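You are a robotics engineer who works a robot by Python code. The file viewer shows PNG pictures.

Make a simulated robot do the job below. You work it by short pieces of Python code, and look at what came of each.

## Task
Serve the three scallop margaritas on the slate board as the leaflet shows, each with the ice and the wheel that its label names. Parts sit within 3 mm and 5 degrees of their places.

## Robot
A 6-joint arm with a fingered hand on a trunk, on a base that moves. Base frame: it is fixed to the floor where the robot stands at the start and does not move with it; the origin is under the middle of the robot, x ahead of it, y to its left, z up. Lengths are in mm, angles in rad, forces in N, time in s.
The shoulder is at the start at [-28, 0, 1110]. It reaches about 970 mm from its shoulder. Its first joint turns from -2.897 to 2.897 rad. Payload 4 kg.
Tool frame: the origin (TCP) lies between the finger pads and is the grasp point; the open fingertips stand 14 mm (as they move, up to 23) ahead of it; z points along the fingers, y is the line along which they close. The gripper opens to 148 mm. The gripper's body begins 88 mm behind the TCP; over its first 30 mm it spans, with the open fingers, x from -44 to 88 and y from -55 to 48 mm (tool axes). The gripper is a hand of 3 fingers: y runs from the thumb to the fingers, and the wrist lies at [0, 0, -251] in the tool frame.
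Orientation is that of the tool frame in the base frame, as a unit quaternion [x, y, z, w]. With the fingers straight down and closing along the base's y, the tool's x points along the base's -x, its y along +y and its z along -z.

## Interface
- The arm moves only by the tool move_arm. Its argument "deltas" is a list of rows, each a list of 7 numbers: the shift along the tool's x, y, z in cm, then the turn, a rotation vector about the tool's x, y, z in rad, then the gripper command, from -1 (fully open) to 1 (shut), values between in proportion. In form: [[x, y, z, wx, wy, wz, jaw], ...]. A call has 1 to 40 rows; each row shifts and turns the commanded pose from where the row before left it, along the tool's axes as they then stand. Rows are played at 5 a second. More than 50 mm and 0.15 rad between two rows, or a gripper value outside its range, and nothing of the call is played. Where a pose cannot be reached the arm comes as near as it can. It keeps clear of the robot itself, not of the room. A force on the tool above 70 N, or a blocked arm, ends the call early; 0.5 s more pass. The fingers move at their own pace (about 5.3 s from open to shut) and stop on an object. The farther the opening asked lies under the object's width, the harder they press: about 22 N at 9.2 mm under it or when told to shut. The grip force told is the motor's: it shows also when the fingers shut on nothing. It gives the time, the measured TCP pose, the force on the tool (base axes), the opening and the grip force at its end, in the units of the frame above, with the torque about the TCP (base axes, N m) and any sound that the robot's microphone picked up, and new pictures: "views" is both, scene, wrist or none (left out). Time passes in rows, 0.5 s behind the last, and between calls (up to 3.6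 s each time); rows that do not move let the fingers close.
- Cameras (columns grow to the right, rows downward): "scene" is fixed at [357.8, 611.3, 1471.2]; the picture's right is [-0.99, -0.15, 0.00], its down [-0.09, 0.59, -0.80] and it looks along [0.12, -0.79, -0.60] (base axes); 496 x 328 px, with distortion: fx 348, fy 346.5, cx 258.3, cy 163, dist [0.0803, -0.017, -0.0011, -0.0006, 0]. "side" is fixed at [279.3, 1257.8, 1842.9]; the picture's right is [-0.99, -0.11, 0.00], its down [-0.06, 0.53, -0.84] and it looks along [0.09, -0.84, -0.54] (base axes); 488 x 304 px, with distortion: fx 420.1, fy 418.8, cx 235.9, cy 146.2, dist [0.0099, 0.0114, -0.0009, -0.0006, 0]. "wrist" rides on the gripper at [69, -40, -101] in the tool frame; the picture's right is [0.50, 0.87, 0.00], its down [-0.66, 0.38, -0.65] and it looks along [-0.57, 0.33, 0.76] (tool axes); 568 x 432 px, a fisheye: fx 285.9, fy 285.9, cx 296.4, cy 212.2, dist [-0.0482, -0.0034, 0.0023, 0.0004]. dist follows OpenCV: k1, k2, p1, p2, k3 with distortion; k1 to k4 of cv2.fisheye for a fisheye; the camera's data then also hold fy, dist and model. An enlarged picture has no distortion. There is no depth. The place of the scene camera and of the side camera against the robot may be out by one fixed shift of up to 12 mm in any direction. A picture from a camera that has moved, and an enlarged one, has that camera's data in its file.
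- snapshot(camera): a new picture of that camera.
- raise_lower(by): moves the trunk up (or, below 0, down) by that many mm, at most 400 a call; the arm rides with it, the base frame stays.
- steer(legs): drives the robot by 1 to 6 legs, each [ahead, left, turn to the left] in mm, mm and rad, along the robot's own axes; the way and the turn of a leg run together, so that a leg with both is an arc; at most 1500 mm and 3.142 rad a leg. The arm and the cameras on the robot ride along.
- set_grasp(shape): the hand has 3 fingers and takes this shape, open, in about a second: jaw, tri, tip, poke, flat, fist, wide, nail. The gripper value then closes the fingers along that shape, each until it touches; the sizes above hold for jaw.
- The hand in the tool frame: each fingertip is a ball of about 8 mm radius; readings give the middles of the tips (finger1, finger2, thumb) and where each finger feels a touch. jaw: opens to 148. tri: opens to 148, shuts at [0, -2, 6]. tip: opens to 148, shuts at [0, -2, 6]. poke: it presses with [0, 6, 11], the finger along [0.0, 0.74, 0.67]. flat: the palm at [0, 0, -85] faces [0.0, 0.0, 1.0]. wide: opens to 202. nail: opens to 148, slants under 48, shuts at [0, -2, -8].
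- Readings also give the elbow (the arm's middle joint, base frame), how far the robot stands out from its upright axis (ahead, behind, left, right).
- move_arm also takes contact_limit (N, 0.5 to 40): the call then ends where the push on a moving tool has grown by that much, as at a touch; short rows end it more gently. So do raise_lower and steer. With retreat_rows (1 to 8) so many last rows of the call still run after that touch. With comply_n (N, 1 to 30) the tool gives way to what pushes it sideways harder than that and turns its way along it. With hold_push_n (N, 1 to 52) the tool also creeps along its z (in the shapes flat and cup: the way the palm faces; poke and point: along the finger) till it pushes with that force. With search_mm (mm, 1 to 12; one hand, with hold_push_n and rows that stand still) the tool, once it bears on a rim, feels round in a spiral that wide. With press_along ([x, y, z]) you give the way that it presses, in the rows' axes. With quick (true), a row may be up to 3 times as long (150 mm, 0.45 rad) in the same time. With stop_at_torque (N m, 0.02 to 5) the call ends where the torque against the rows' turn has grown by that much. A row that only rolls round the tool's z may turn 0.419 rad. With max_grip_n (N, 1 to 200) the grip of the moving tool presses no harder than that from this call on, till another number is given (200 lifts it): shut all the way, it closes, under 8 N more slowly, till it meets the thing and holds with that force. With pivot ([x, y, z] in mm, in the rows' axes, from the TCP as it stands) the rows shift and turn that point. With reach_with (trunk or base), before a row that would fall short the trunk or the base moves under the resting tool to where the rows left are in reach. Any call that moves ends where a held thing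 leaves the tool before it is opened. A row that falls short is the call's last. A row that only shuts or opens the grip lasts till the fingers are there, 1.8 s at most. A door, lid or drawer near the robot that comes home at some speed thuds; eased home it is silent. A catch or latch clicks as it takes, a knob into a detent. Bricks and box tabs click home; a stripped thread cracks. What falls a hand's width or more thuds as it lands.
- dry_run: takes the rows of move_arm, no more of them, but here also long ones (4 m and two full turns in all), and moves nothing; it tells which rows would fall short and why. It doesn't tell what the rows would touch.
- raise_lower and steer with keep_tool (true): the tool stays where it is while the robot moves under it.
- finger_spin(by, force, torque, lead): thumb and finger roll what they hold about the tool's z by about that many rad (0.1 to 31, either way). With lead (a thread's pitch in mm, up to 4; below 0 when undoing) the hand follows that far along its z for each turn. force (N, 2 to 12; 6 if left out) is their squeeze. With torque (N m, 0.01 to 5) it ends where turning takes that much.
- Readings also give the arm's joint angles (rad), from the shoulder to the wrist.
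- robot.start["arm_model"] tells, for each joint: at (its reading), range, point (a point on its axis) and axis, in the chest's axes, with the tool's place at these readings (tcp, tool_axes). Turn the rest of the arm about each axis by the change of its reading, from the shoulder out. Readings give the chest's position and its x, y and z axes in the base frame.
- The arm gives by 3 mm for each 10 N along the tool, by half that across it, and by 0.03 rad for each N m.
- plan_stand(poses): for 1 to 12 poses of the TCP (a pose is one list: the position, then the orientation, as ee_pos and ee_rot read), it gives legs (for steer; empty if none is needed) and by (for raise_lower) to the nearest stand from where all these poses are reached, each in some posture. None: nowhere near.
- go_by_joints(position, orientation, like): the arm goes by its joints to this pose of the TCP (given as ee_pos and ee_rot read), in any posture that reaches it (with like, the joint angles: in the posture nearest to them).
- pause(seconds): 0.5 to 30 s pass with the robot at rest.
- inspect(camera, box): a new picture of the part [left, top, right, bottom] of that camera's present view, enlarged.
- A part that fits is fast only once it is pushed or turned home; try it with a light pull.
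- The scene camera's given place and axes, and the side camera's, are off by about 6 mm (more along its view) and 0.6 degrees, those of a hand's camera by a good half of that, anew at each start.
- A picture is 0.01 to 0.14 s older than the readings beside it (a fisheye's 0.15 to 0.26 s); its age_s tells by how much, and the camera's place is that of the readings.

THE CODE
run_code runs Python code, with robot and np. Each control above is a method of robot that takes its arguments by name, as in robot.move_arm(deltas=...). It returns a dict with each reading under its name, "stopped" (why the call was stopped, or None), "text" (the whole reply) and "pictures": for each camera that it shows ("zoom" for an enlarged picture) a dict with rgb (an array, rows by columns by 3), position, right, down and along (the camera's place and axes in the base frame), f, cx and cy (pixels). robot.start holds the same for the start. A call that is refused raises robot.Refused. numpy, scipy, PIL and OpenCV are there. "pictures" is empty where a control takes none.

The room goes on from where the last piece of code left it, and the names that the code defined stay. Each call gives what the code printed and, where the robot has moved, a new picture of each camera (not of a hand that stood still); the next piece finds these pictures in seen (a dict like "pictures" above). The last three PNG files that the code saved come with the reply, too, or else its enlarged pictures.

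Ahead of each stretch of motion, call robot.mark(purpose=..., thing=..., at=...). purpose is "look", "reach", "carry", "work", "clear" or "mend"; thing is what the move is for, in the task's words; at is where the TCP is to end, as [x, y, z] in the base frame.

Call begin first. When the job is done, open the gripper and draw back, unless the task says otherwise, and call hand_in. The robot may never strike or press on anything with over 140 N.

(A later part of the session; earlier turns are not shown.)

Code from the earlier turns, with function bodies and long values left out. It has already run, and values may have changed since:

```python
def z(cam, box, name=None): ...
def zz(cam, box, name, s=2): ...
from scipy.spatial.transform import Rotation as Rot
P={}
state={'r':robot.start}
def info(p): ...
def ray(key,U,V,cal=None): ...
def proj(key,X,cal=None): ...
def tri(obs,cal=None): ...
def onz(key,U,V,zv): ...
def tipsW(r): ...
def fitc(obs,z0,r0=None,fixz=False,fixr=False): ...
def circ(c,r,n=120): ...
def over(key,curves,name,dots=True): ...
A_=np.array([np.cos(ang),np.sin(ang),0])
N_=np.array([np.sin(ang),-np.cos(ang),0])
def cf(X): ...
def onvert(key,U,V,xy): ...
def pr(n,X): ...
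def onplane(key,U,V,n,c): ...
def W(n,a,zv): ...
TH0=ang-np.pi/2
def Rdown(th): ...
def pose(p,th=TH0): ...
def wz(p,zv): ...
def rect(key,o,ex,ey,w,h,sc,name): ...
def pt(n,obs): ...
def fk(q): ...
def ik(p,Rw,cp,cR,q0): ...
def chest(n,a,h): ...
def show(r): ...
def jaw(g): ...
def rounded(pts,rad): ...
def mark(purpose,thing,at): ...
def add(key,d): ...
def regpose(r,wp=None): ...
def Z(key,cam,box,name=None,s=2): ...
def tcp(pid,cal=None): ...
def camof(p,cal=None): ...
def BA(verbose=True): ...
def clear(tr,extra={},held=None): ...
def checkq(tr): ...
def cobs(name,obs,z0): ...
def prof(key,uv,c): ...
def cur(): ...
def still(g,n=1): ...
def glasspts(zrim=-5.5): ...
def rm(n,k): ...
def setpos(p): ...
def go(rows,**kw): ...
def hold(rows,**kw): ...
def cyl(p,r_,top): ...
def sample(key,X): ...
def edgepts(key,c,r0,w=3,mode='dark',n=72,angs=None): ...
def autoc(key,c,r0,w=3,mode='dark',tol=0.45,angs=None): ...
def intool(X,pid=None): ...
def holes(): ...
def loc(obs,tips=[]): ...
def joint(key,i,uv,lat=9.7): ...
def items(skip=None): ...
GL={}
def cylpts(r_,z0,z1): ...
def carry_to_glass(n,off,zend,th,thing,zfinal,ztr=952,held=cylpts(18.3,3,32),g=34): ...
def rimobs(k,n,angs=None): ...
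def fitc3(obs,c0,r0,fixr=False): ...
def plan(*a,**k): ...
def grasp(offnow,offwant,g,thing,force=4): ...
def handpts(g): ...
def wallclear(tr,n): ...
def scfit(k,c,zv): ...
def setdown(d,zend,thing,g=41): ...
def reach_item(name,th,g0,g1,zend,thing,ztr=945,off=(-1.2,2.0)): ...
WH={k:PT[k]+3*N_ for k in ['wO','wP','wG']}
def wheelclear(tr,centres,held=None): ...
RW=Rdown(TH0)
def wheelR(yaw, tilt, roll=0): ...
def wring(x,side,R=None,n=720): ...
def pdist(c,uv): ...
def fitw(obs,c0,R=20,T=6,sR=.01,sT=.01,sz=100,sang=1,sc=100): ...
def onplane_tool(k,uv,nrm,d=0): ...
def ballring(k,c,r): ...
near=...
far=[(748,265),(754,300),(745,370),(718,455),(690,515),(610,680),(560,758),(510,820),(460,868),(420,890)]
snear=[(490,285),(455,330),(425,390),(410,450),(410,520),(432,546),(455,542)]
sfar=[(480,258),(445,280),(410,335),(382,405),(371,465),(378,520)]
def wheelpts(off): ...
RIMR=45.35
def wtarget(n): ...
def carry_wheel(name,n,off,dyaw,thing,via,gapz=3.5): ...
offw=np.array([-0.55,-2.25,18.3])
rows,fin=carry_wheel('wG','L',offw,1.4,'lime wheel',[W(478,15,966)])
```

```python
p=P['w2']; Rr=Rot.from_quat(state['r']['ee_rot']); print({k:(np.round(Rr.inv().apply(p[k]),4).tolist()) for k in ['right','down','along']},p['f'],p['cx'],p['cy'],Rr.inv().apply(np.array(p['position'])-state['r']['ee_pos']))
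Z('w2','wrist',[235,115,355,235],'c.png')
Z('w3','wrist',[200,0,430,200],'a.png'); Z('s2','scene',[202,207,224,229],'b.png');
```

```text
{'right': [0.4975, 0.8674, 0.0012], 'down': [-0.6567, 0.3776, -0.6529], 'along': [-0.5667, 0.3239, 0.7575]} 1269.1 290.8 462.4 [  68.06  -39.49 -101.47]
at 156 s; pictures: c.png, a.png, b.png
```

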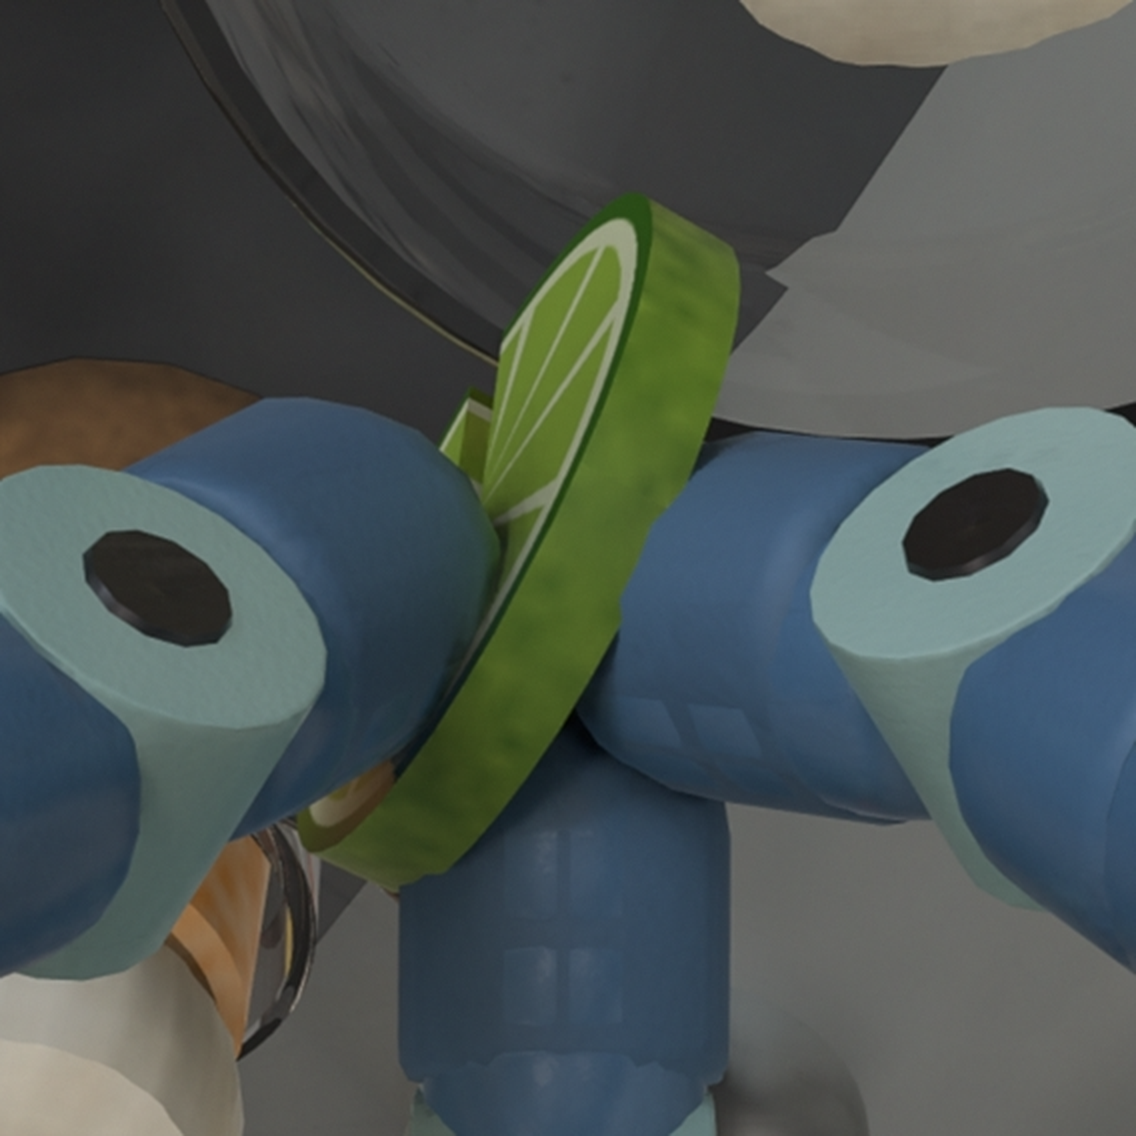

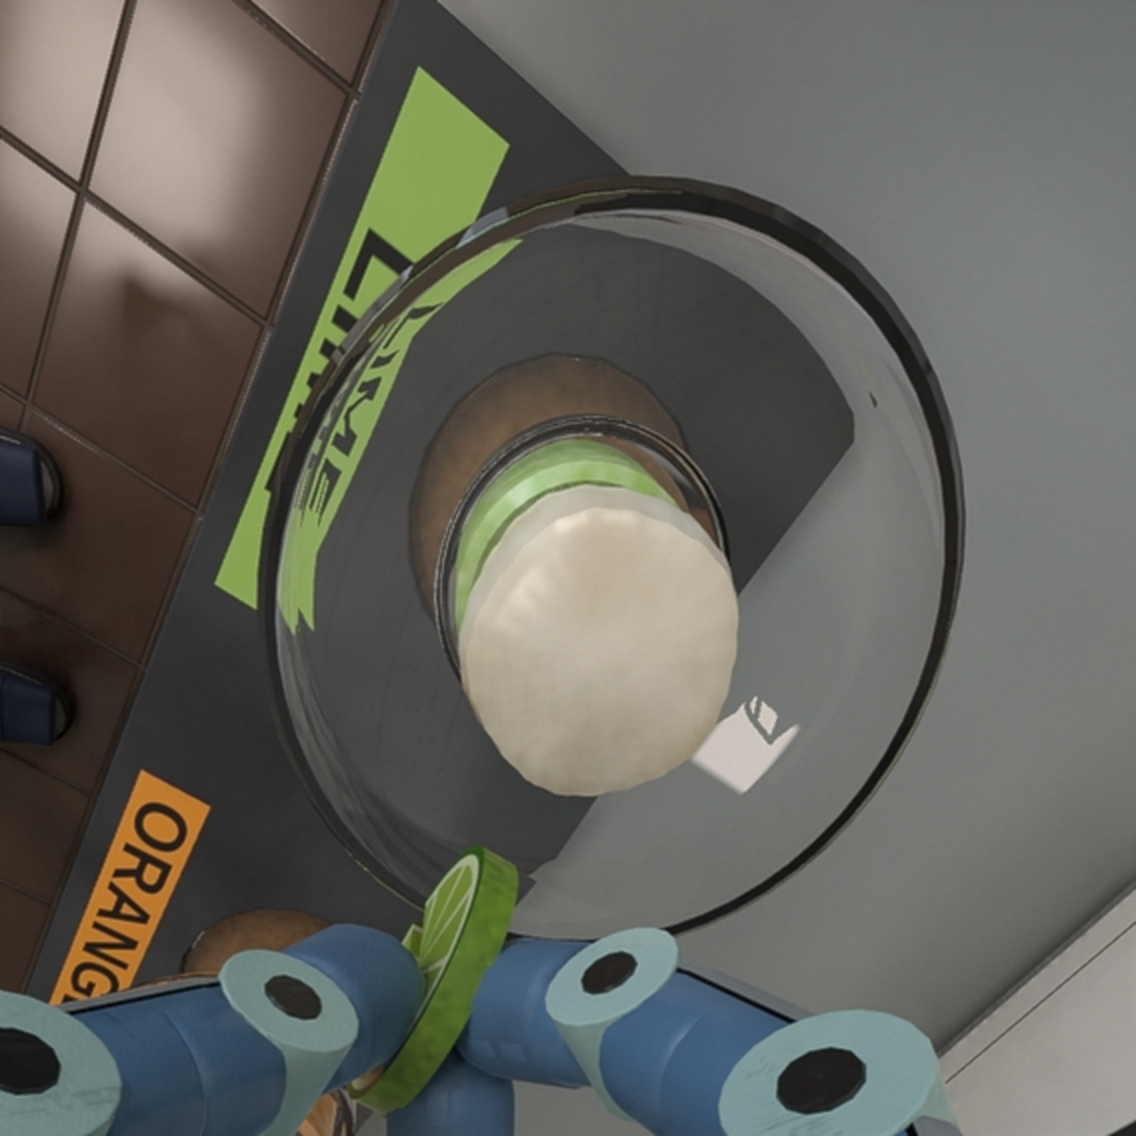

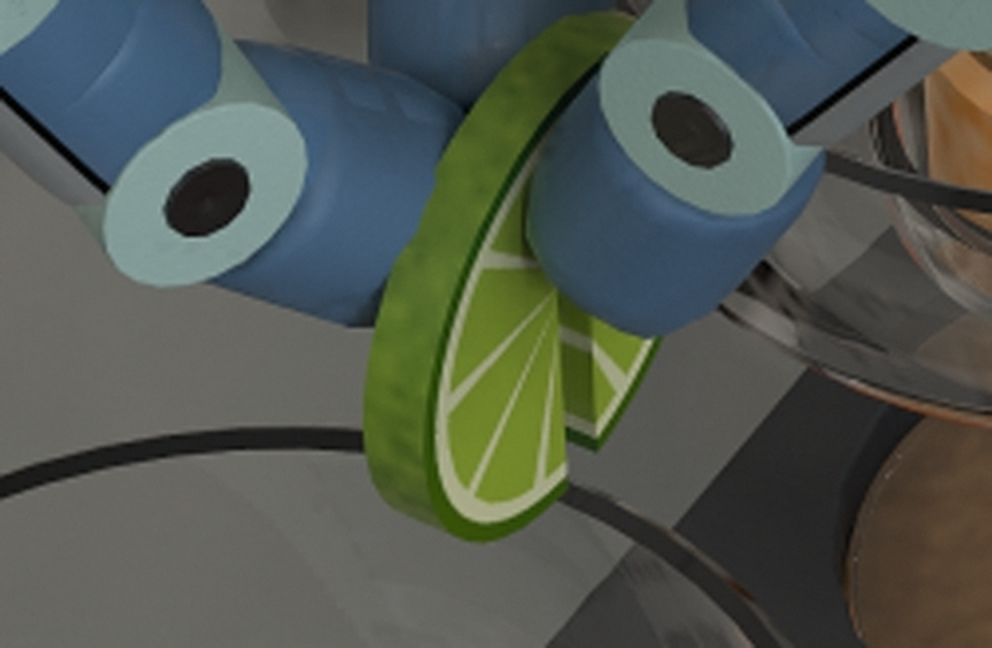

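```python
obs=[('w3','L3',(419,66)),('w3','L4',(510,145)),('w3','L2',(215,585)),('w3','O3',(141,770)),('w3','O4',(211,807))]
loc(obs); print(cf(cur()[0]))
rin=[(205,0),(250,90),(300,164),(360,226),(420,281),(495,331),(715,418),(790,432),(870,438),(940,438)]
rout=[(168,0),(215,95),(262,165),(330,237),(400,295),(480,352)]
for nm,l in [('in',rin),('out',rout)]: print(nm,[round(float(np.linalg.norm(onz('w2',*uv,900.58)[:2]-GL['L'][:2])),2) for uv in l])
print('scene',[round(float(np.linalg.norm(onz('s2',*uv,900.58)[:2]-GL['L'][:2])),2) for uv in [(10,470),(10,494),(180,432),(180,453),(350,429),(350,452),(580,485),(575,505),(680,530),(668,547)]])
rim3=[(668,194),(790,231),(880,314),(935,412),(955,520),(944,632),(905,735),(846,822),(770,886),(680,927),(400,889),(330,820),(282,710),(266,600),(285,480)]
print(fitc({'w3':rim3},900.58,45.35,fixz=True),fitc({'w3':rim3},900.58,45.35,fixr=True),GL['L'])
near=[(637,194),(651,207),(653,250),(637,330),(612,408),(585,475),(553,540),(513,612),(470,680),(428,748),(380,812),(343,845),(314,853),(299,830),(501,339),(545,272),(598,215)]
far=[(735,255),(740,292),(731,365),(705,445),(680,505),(600,670),(550,748),(500,814),(455,862)]
snear=[(596,62),(545,118),(500,195),(462,285),(438,370),(432,445),(445,515),(478,541),(520,530),(569,484),(598,452),(632,400),(660,342)]
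sfar=[(560,18),(510,52),(465,115),(390,280),(368,360),(364,430),(378,485)]
c0=cur()[0]+cur()[1].apply(offw)
for o in ([('w2',-1,near),('w2',1,far)],[('s2',-1,snear),('s2',1,sfar)],[('w2',-1,near),('w2',1,far),('s2',-1,snear),('s2',1,sfar)]):
    x=fitw(o,c0,R=19.9,T=5.38,sz=.5 if len(o)==2 else 100)
    def onface(k,uv,x,side=-1):
        M=wheelR(x[3],x[4]); o_,D=ray(k,*uv); c=x[:3]+side*x[6]/2*M[:,1]; X=o_+D*((c-o_)@M[:,1]/(D@M[:,1])); return M.T@(X-x[:3])
    print('  slit w',onface('w2',(501,339),x),onface('w2',(470,388),x),onface('w2',(484,485),x),'s',onface('s2',(569,484),x),onface('s2',(598,452),x),onface('s2',(558,295),x),onface('s2',(592,322),x))
print('target',cf(wtarget('L')))
```

```text
loc [530.26  92.54 941.01] d [ 0.46 -2.86 -2.19] [-0.01 -0.01 -0.1 ] res [-0.01  0.73  1.13  0.17 -0.48 -0.21 -0.09 -0.23 -0.29 -0.59]
[469.09 263.99 941.01]
in [43.98, 44.28, 44.48, 44.31, 44.4, 44.26, 43.98, 43.98, 43.94, 44.02]
out [45.94, 46.24, 46.37, 46.17, 45.94, 45.99]
scene [46.61, 44.22, 46.53, 44.32, 46.35, 43.98, 46.2, 44.32, 46.95, 45.15]
(array([542.87, 134.93, 900.58,  45.25]), 0.21) (array([542.93, 134.85, 900.27,  45.35]), 0.21) [542.8  134.95 900.58]
wheel cf [466.43 263.25 922.66] yaw,tilt [ 0.8  -1.96] R,T [19.9   5.37] rms 1.38 sd [0.06 0.2  0.35] [0.22 0.17] tool [-0.61 -2.67 18.36]
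  slit w [  1.79  -2.69 -19.19] [ -2.1   -2.69 -19.22] [ 2.01 -2.69 -1.37] s [  1.71  -2.69 -18.61] [ -2.3   -2.69 -18.88] [ 1.7  -2.69  1.41] [-2.47 -2.69 -5.17]
wheel cf [466.74 262.44 922.73] yaw,tilt [ 1.82 -2.41] R,T [19.9   5.38] rms 0.49 sd [0.19 0.51 0.5 ] [0.57 0.33] tool [-1.42 -2.38 18.29]
  slit w [  1.59  -2.69 -21.44] [ -2.55  -2.69 -21.85] [ 2.21 -2.69 -2.64] s [  1.96  -2.69 -19.42] [ -2.16  -2.69 -19.83] [ 2.2  -2.69  0.93] [-2.16 -2.69 -5.89]
wheel cf [466.33 263.45 923.15] yaw,tilt [ 1.09 -2.17] R,T [19.9   5.37] rms 1.47 sd [0.05 0.17 0.27] [0.18 0.14] tool [-0.41 -2.76 17.86]
  slit w [  1.62  -2.69 -19.63] [ -2.32  -2.69 -19.76] [ 2.   -2.69 -1.52] s [  1.53  -2.69 -19.08] [ -2.51  -2.69 -19.39] [ 1.63 -2.69  1.07] [-2.6  -2.69 -5.59]
target [466.78 262.81 898.4 ]
at 156 s; pictures: none, as the robot has not moved
```

```python
RIMR=45.2
def seat(dn,da,depth,dyaw,thing,first=5.0):
    p0,R0=cur(); R1=Rot.from_rotvec([0,0,np.radians(dyaw)])*R0; rv=(R0.inv()*R1).as_rotvec()
    mid=depth-first-3.2; n=int(np.ceil(mid/4.2))
    zs=np.cumsum([first*.25,first*.22,first*.22,first*.31]+[mid/n]*n+[1.5,1.0,.7]); fr=[.8]+[1]*(len(zs)-1)
    rows=[];tr=[];pp,Rp=p0,R0
    for zv,f in zip(zs,fr):
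        p=p0+f*(dn*N_+da*A_)-[0,0,zv]; Rn=R0*Rot.from_rotvec(rv*f)
        rows.append([float(v) for v in np.r_[Rp.inv().apply(p-pp)/10,(Rp.inv()*Rn).as_rotvec(),jaw(0)]]); tr.append((p,Rn,0)); pp,Rp=p,Rn
    state['traj']=tr; mark('carry',thing,pp); return go(rows+still(0,2),contact_limit=2)
r=seat(0.3,0.0,25.2,-0.6,'lime wheel')
Z('s','scene',[185,205,230,250],'b.png'); Z('w2','wrist',[235,115,355,235],'c.png');
```

```text
t 159.4 stopped None | pos [530.4, 94.3, 917.1] cf [468.64 265.7  917.1 ] yaw-TH0 0.67 tilt [-0.12 -0.23]
  F [-1.0, -0.2, -0.5] M [-0.01, -0.02, -0.01] gap 4.7 grip 3.7 tips [[7.8, 4.9, 5.9], [-6.8, 4.3, 6.1], [0.2, -11.4, 5.7]]
  q [-0.497, 0.471, 0.0, 1.798, -0.105, 0.75, 0.897] {'mean force': [-0.21, -0.19, 0.07], 'touch': [[7.0, -0.6, 6.0], [-5.8, -1.6, 5.9], [0.3, -6.5, 5.9]], "joints allow a turn about the tool's z of": [2.094, -3.84]}
  reading - aim [-0.14  1.86  1.29]
at 159 s; pictures: scene, wrist, side, b.png, c.png
```

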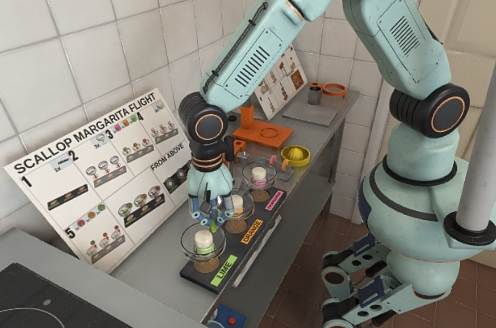

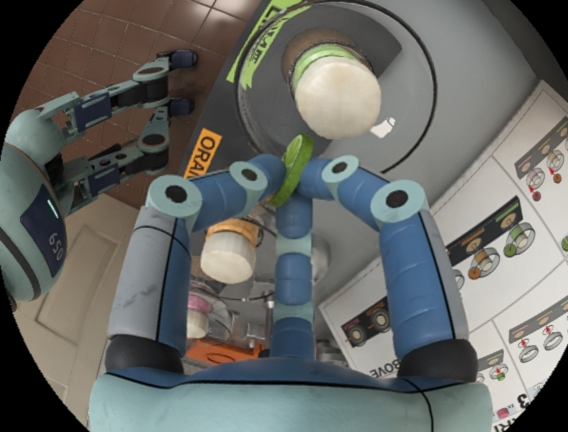

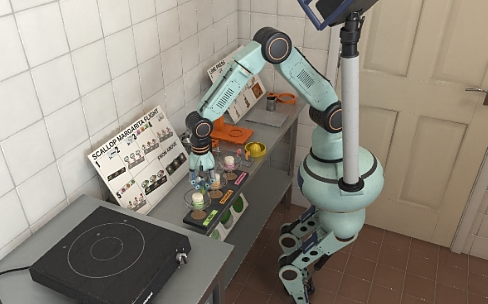

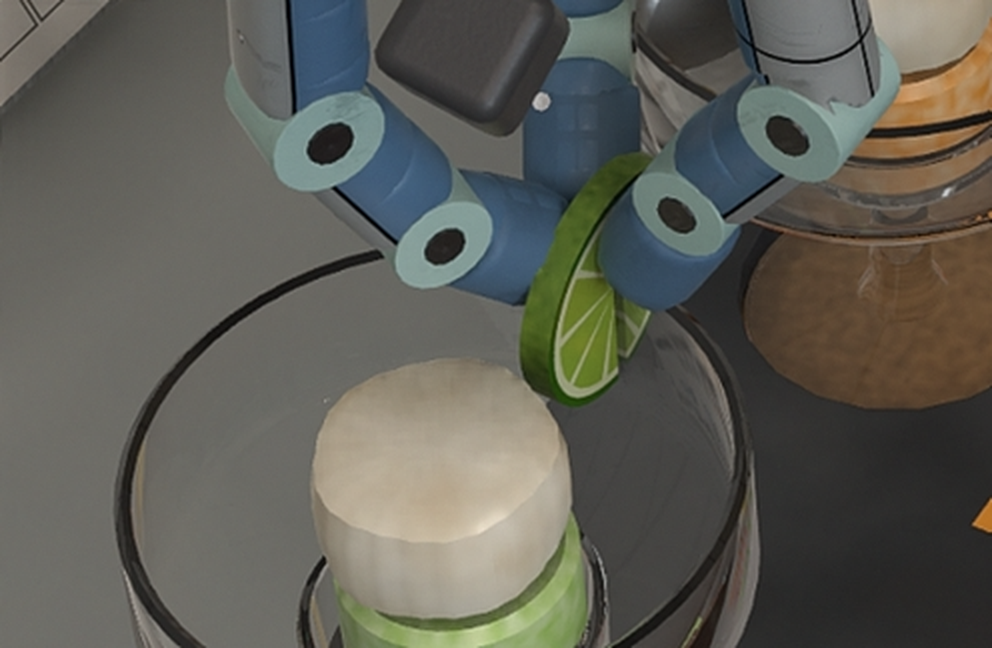

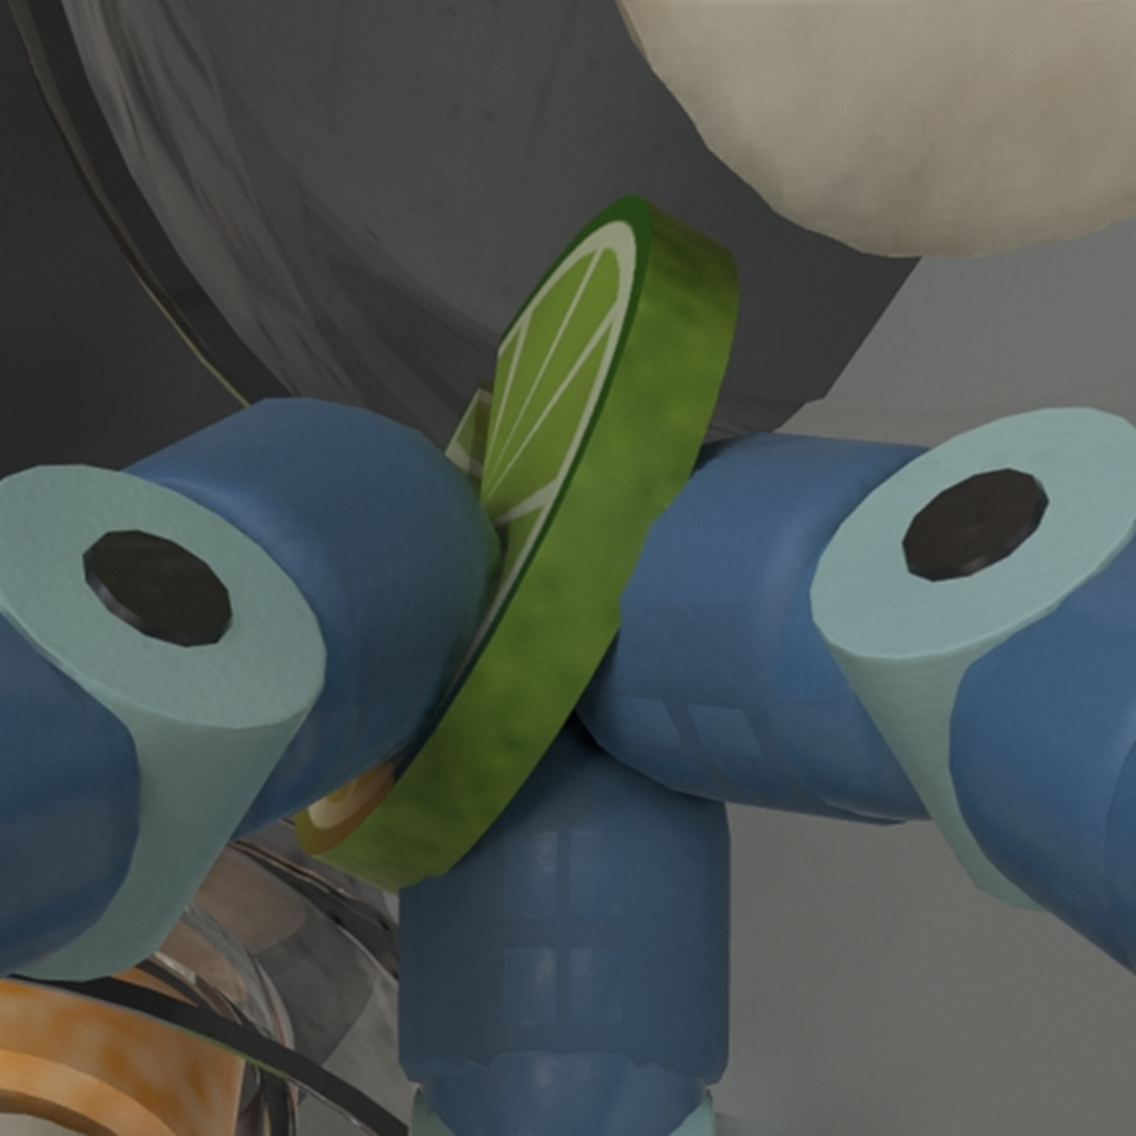

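```python
Z('w3','wrist',[190,0,445,200],'a.png'); Z('s2','scene',[202,214,224,236],'b.png');
```

```text
at 159 s; pictures: a.png, b.png
```

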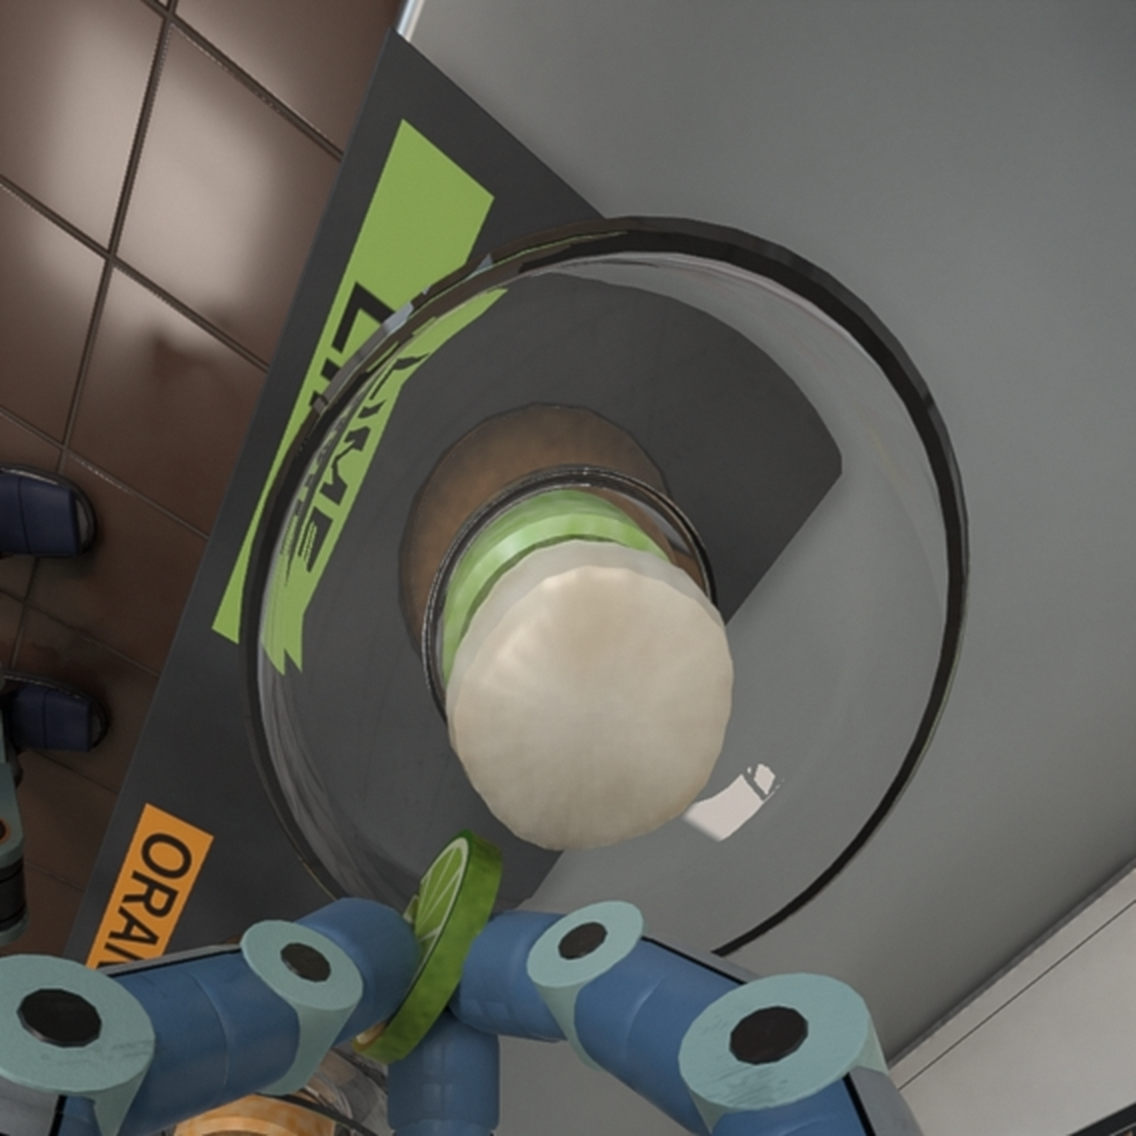

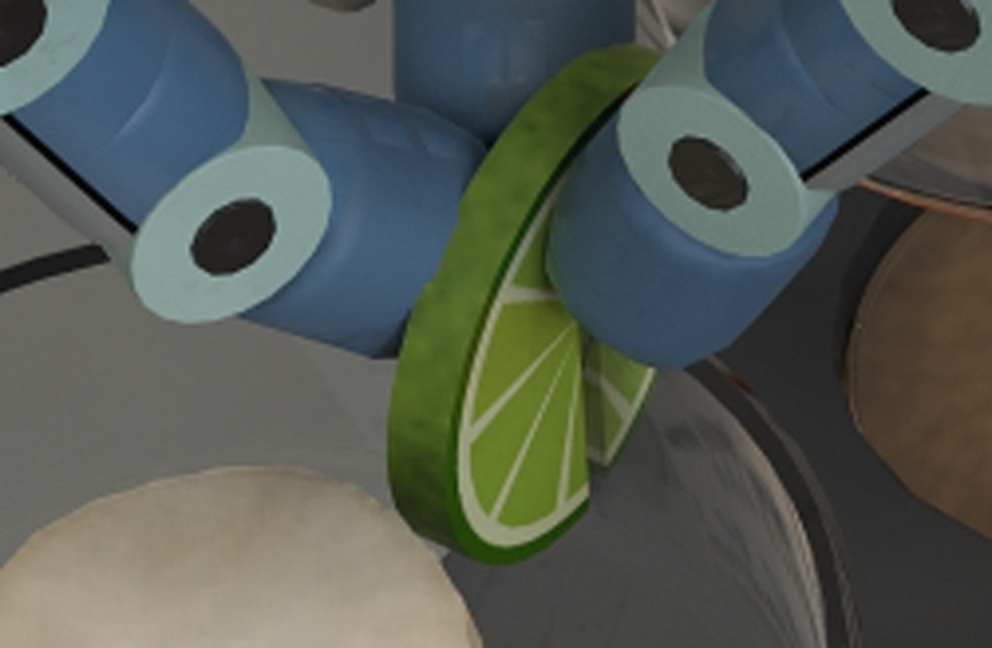

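```python
loc([('w3','L3',(402,120)),('w3','L4',(494,198)),('w3','L2',(212,629)),('w3','O3',(147,803)),('w3','O4',(214,837))]); print(cf(cur()[0]))
rim3=[(680,243),(800,282),(885,358),(938,452),(957,570),(942,690),(897,795),(832,872),(728,948),(335,890),(282,815),(252,705),(258,570)]
print(fitc({'w3':rim3},900.58,45.25,fixz=True),fitc({'w3':rim3},900.58,45.25,fixr=True),GL['L'])
near=[(635,196),(650,209),(651,250),(636,330),(611,408),(584,475),(552,540),(512,612),(469,680),(427,748),(379,812),(342,845),(312,855),(297,832),(499,341),(543,274),(596,217)]
far=[(733,257),(738,294),(729,365),(704,445),(679,505),(599,670),(549,748),(499,814),(454,862)]
snear=[(618,104),(570,153),(523,230),(485,315),(458,400),(449,470),(463,535),(497,565),(540,553),(590,510)]
sfar=[(588,50),(535,88),(490,148),(412,310),(392,390),(387,455),(400,510)]
c0=cur()[0]+cur()[1].apply(offw)
for o in ([('w2',-1,near),('w2',1,far)],[('s2',-1,snear),('s2',1,sfar)]): x=fitw(o,c0,R=19.9,T=5.38,sz=.5)
print(cf(wtarget('L')))
```

```text
loc [530.61  92.5  916.57] d [ 0.21 -1.8  -0.53] [-0.01  0.   -0.07] res [ 0.12  0.39  0.99 -0.09 -0.28  0.14 -0.42  0.09 -0.32 -0.49]
[469.44 264.07 916.57]
(array([542.97, 134.89, 900.58,  45.17]), 0.21) (array([543.01, 134.83, 900.36,  45.25]), 0.21) [542.8  134.95 900.58]
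wheel cf [466.71 263.21 898.24] yaw,tilt [ 0.2  -1.95] R,T [19.9   5.37] rms 1.41 sd [0.06 0.2  0.36] [0.22 0.17] tool [-0.75 -2.72 18.34]
wheel cf [466.62 262.63 898.29] yaw,tilt [ 0.48 -2.51] R,T [19.9   5.38] rms 0.55 sd [0.26 0.5  0.5 ] [0.84 0.43] tool [-1.33 -2.82 18.29]
[466.78 262.96 898.4 ]
at 159 s; pictures: none, as the robot has not moved
```

```python
mark('clear','lime wheel',cur()[0])
r=hold(still(25,2))
Z('w2','wrist',[235,115,355,235],'a.png'); Z('s2','scene',[202,214,224,236],'b.png');
```

```text
t 160.7 stopped None | pos [530.0, 94.0, 916.7] cf [468.36 265.28 916.7 ] yaw-TH0 0.67 tilt [-0.12 -0.23]
  F [-0.1, 0.5, 0.2] M [0.01, 0.01, 0.01] gap 26.3 grip 0.0 tips [[18.3, 9.6, 6.0], [-17.7, 10.4, 5.5], [-0.3, -20.7, 6.1]]
  q [-0.497, 0.473, 0.0, 1.798, -0.105, 0.749, 0.897] {'mean force': [0.06, -0.19, -0.04], "joints allow a turn about the tool's z of": [2.094, -3.84]}
at 161 s; pictures: scene, wrist, side, a.png, b.png
```

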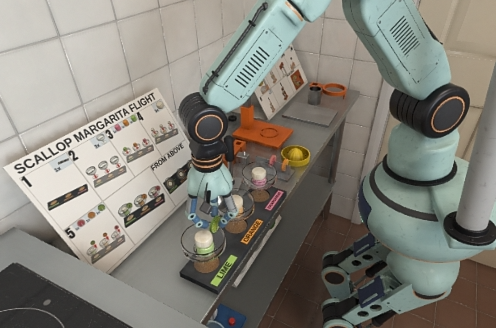

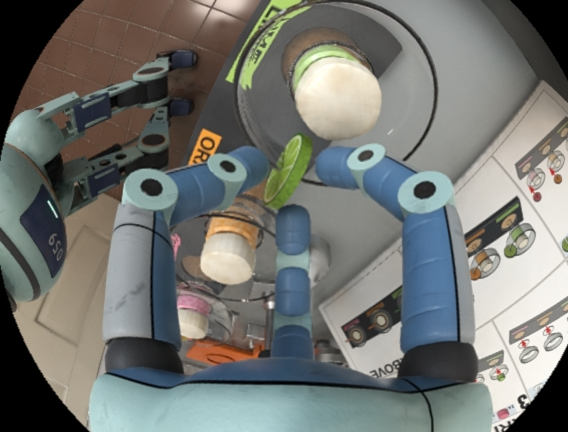

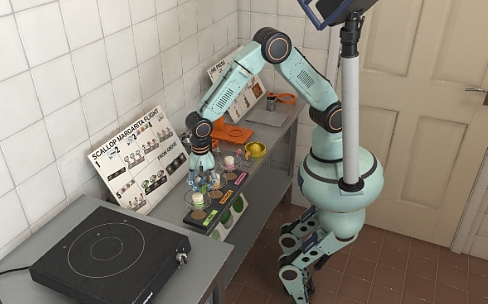

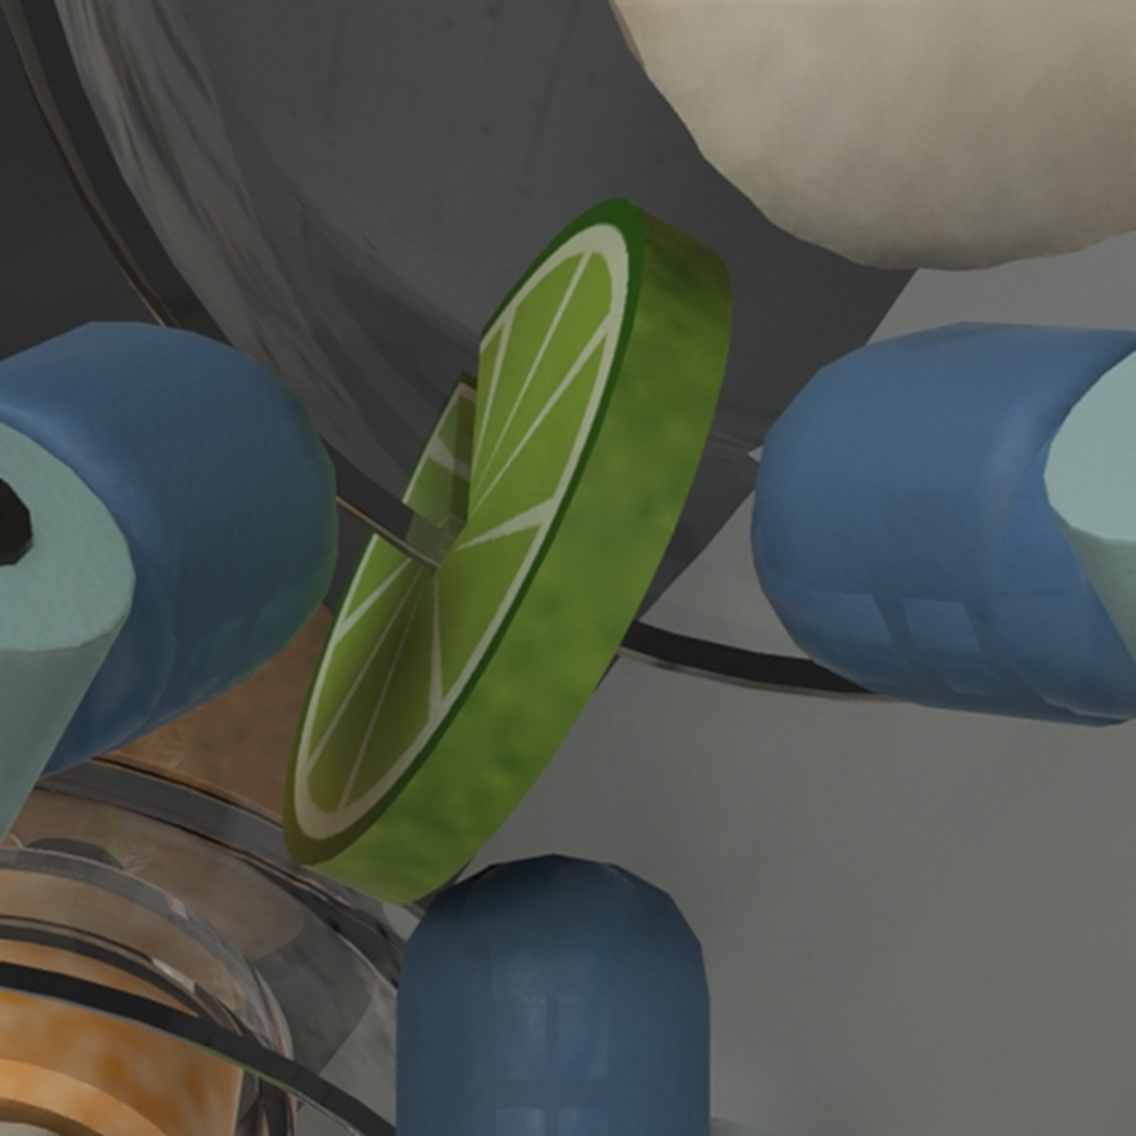

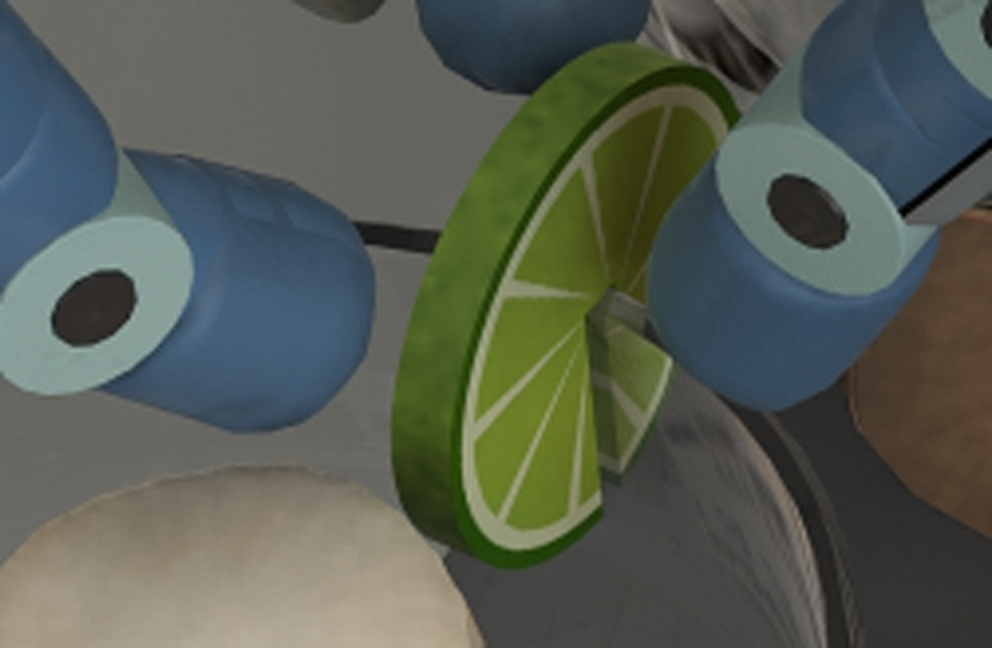

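```python
near=[(622,198),(641,212),(645,255),(632,335),(607,412),(578,482),(545,550),(508,620),(468,686),(425,755),(375,820),(335,857),(303,863),(284,832),(290,765),(313,680),(481,333),(525,272),(578,220)]
far=[(724,262),(731,300),(724,375),(700,460),(668,545),(632,622),(592,692),(548,762),(500,828),(450,880),(415,901)]
x=fitw([('w2',-1,near),('w2',1,far)],wtarget('L'),R=19.9,T=5.38,sz=.5)
assert np.linalg.norm(x[:3]-wtarget('L'))<1.8 and abs(np.degrees(x[3]))<2.5
ONG={'L':x[:3]}
WH['wO']=W(452.2,-89.3,839.1); WH['wP']=W(494.0,-89.3,839.1)
def reach_wheel(name,thing,via=[]):
    p0=cur()[0]; tgt=wz(WH[name],880)-RW.apply([0,-3.0,0])
    rows=plan([wz(p0,954)]+via+[wz(tgt,948),tgt],TH0,25,25,rad=[0,18]+[60]*len(via)+[42,0],vmax=42,v0=4,acc=5,v1=4,turn=(1,2))
    c=clear(state['traj'][2:]); wc=wheelclear(state['traj'],{**WH,**ONG}); print(len(rows),c,wc); checkq(state['traj'])
    assert min(c.values())>10 and min(wc.values())>1
    mark('reach',thing,wz(tgt,857.5)); return go(rows)
r=reach_wheel('wO','orange wheel')
Z('w2','wrist',[252,105,332,185],'a.png'); Z('w','wrist',[215,60,415,260],'b.png'); Z('s2','scene',[268,146,298,176],'c.png');
```

```text
wheel cf [465.96 263.36 899.56] yaw,tilt [-0.12 -0.33] R,T [19.9   5.38] rms 0.82 sd [0.04 0.2  0.31] [0.13 0.15] tool [-0.59 -3.48 17.02]
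18 {'glassL': 28.7, 'glassG': 30.1, 'glassO': 32.1, 'reamer': 42.0, 'lever': 63.0} {'wO': 12.4, 'wP': 23.5, 'L': 3.3}
qmin [-0.5   0.07  0.    1.79 -0.1   0.35 -0.08] qmax [0.3  0.46 0.   2.41 0.13 0.81 0.89] maxstep [0.11 0.05 0.   0.08 0.03 0.06 0.12]
t 164.6 stopped None | pos [399.3, -235.8, 880.3] cf [455.06 -89.22 880.3 ] yaw-TH0 -0.32 tilt [0. 0.]
  F [0.3, 0.0, 0.2] M [0.01, 0.0, -0.03] gap 25.6 grip 0.1 tips [[18.3, 9.6, 6.0], [-17.7, 10.4, 5.5], [-0.3, -20.7, 6.1]]
  q [0.298, 0.239, 0.0, 2.41, 0.122, 0.353, -0.068] {"joints allow a turn about the tool's z of": [2.967, -2.967]}
  reading - aim [-0.11  0.12  0.3 ]
at 165 s; pictures: scene, wrist, side, a.png, b.png, c.png
```

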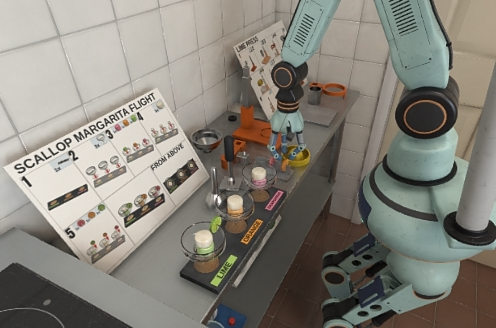

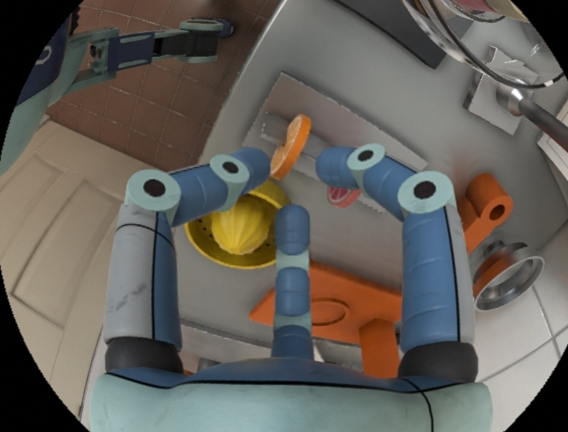

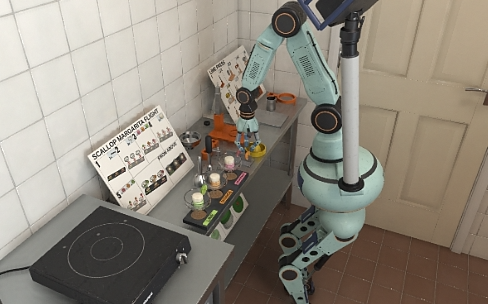

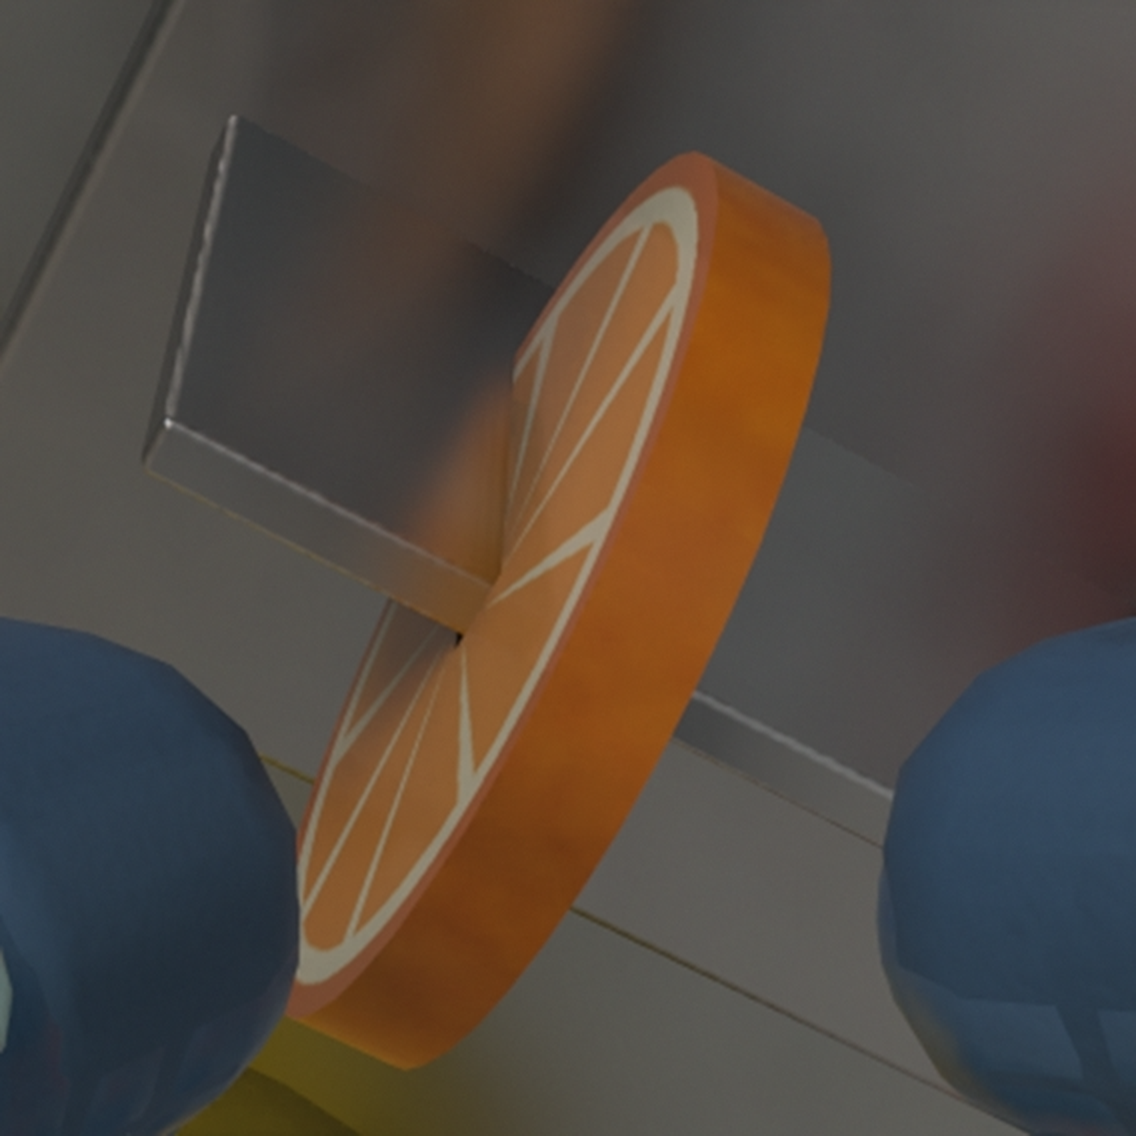

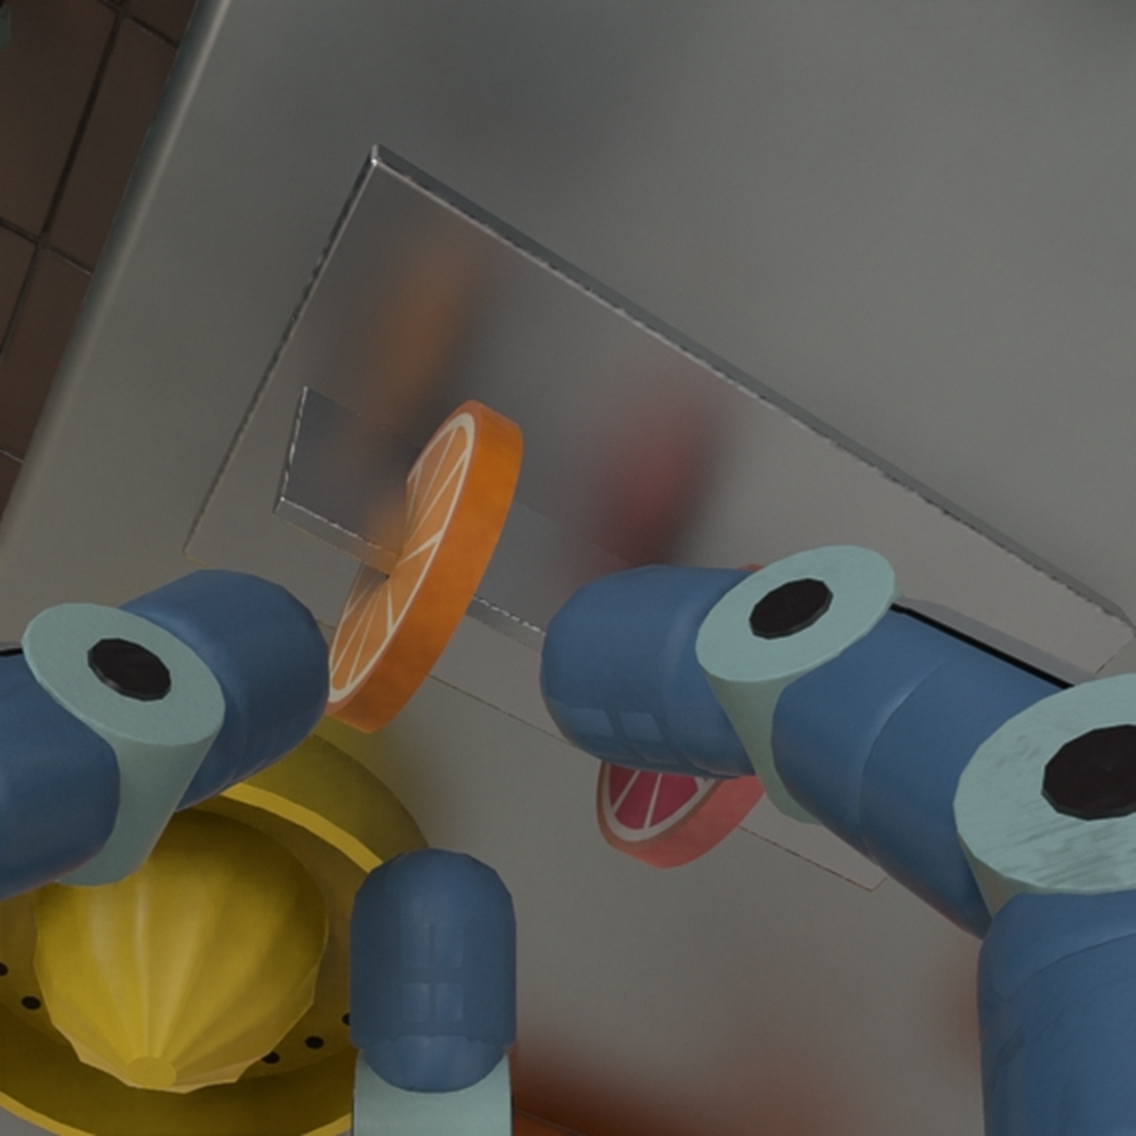

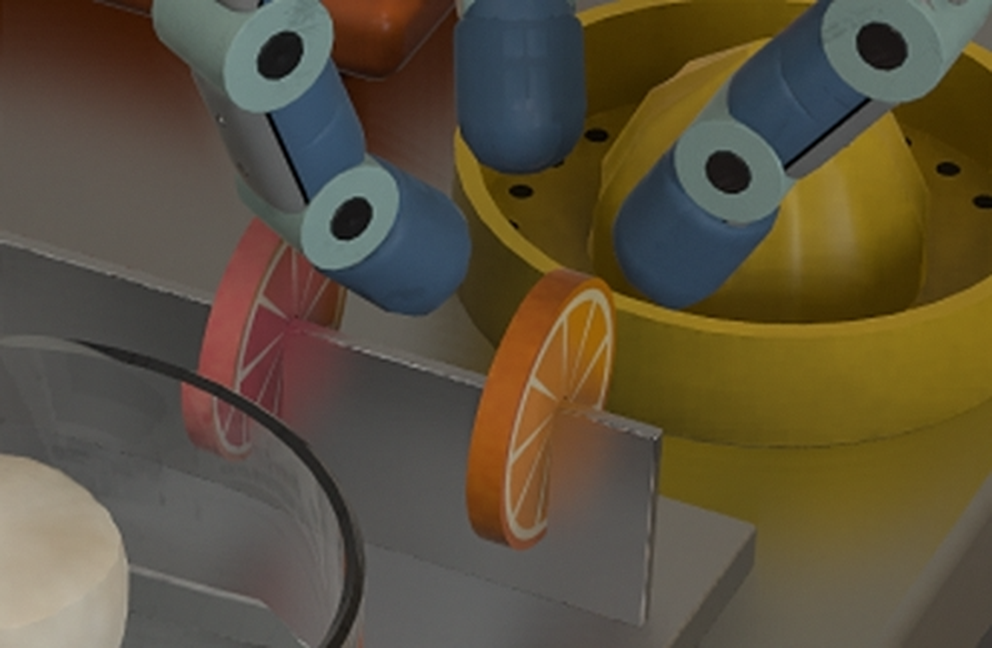

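```python
loc([('w','rackA',(375,159)),('w','rackB',(186,554)),('w','rackC',(873,890)),('w2','fin_end',(157,445))])
near=[(696,151),(714,170),(715,220),(698,308),(671,397),(638,488),(603,570),(564,647),(515,738),(466,817),(417,890),(368,957),(325,1005),(298,1016),(300,815),(335,720),(386,601),(515,352),(555,288),(602,227),(650,174)]
far=[(825,232),(830,280),(816,368),(789,467),(752,570),(711,663),(672,738),(624,826),(570,910),(506,998),(447,1053),(413,1068)]
x=fitw([('w2',-1,near),('w2',1,far)],WH['wO'],R=19.85,T=5.38,sz=.3)
o_=intool(x[:3]); assert np.hypot(o_[0],o_[1]+3)<3 and abs(o_[2]-41)<2
r=grasp(o_,[0,-2.8,18.3],25,'orange wheel')
Z('w2','wrist',[235,115,355,235],'a.png'); Z('s2','scene',[268,146,298,176],'b.png'); Z('sL','scene',[178,210,232,262],'c.png');
```

```text
loc [ 399.6  -236.    881.01] d [ 0.3  -0.2   0.71] [-0.04 -0.03 -0.07] res [-0.04  0.33 -0.73 -0.5  -0.06  1.8   0.8  -0.58]
wheel cf [452.35 -89.26 838.72] yaw,tilt [ 0.02 -0.04] R,T [19.85  5.38] rms 0.77 sd [0.05 0.17 0.37] [0.12 0.11] tool [ 0.05 -3.09 42.29]
t 167.7 stopped None | pos [398.5, -235.6, 857.9] cf [454.24 -89.3  857.9 ] yaw-TH0 -0.32 tilt [0.09 0.07]
  F [-0.6, -0.1, 0.0] M [0.03, 0.03, 0.03] gap 5.3 grip 3.9 tips [[7.0, 4.9, 6.2], [-7.0, 4.6, 5.1], [-0.5, -11.6, 6.4]]
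  q [0.297, 0.311, 0.0, 2.416, 0.154, 0.278, -0.099] {'mean force': [0.03, -0.22, 0.05], 'touch': [[5.6, -0.7, 5.7], [-5.8, -0.2, 6.2], [-1.2, -7.3, 5.6]], "joints allow a turn about the tool's z of": [3.142, -2.967]}
  reading - aim [-0.84  0.26  0.88]
at 168 s; pictures: scene, wrist, side, a.png, b.png, c.png
```

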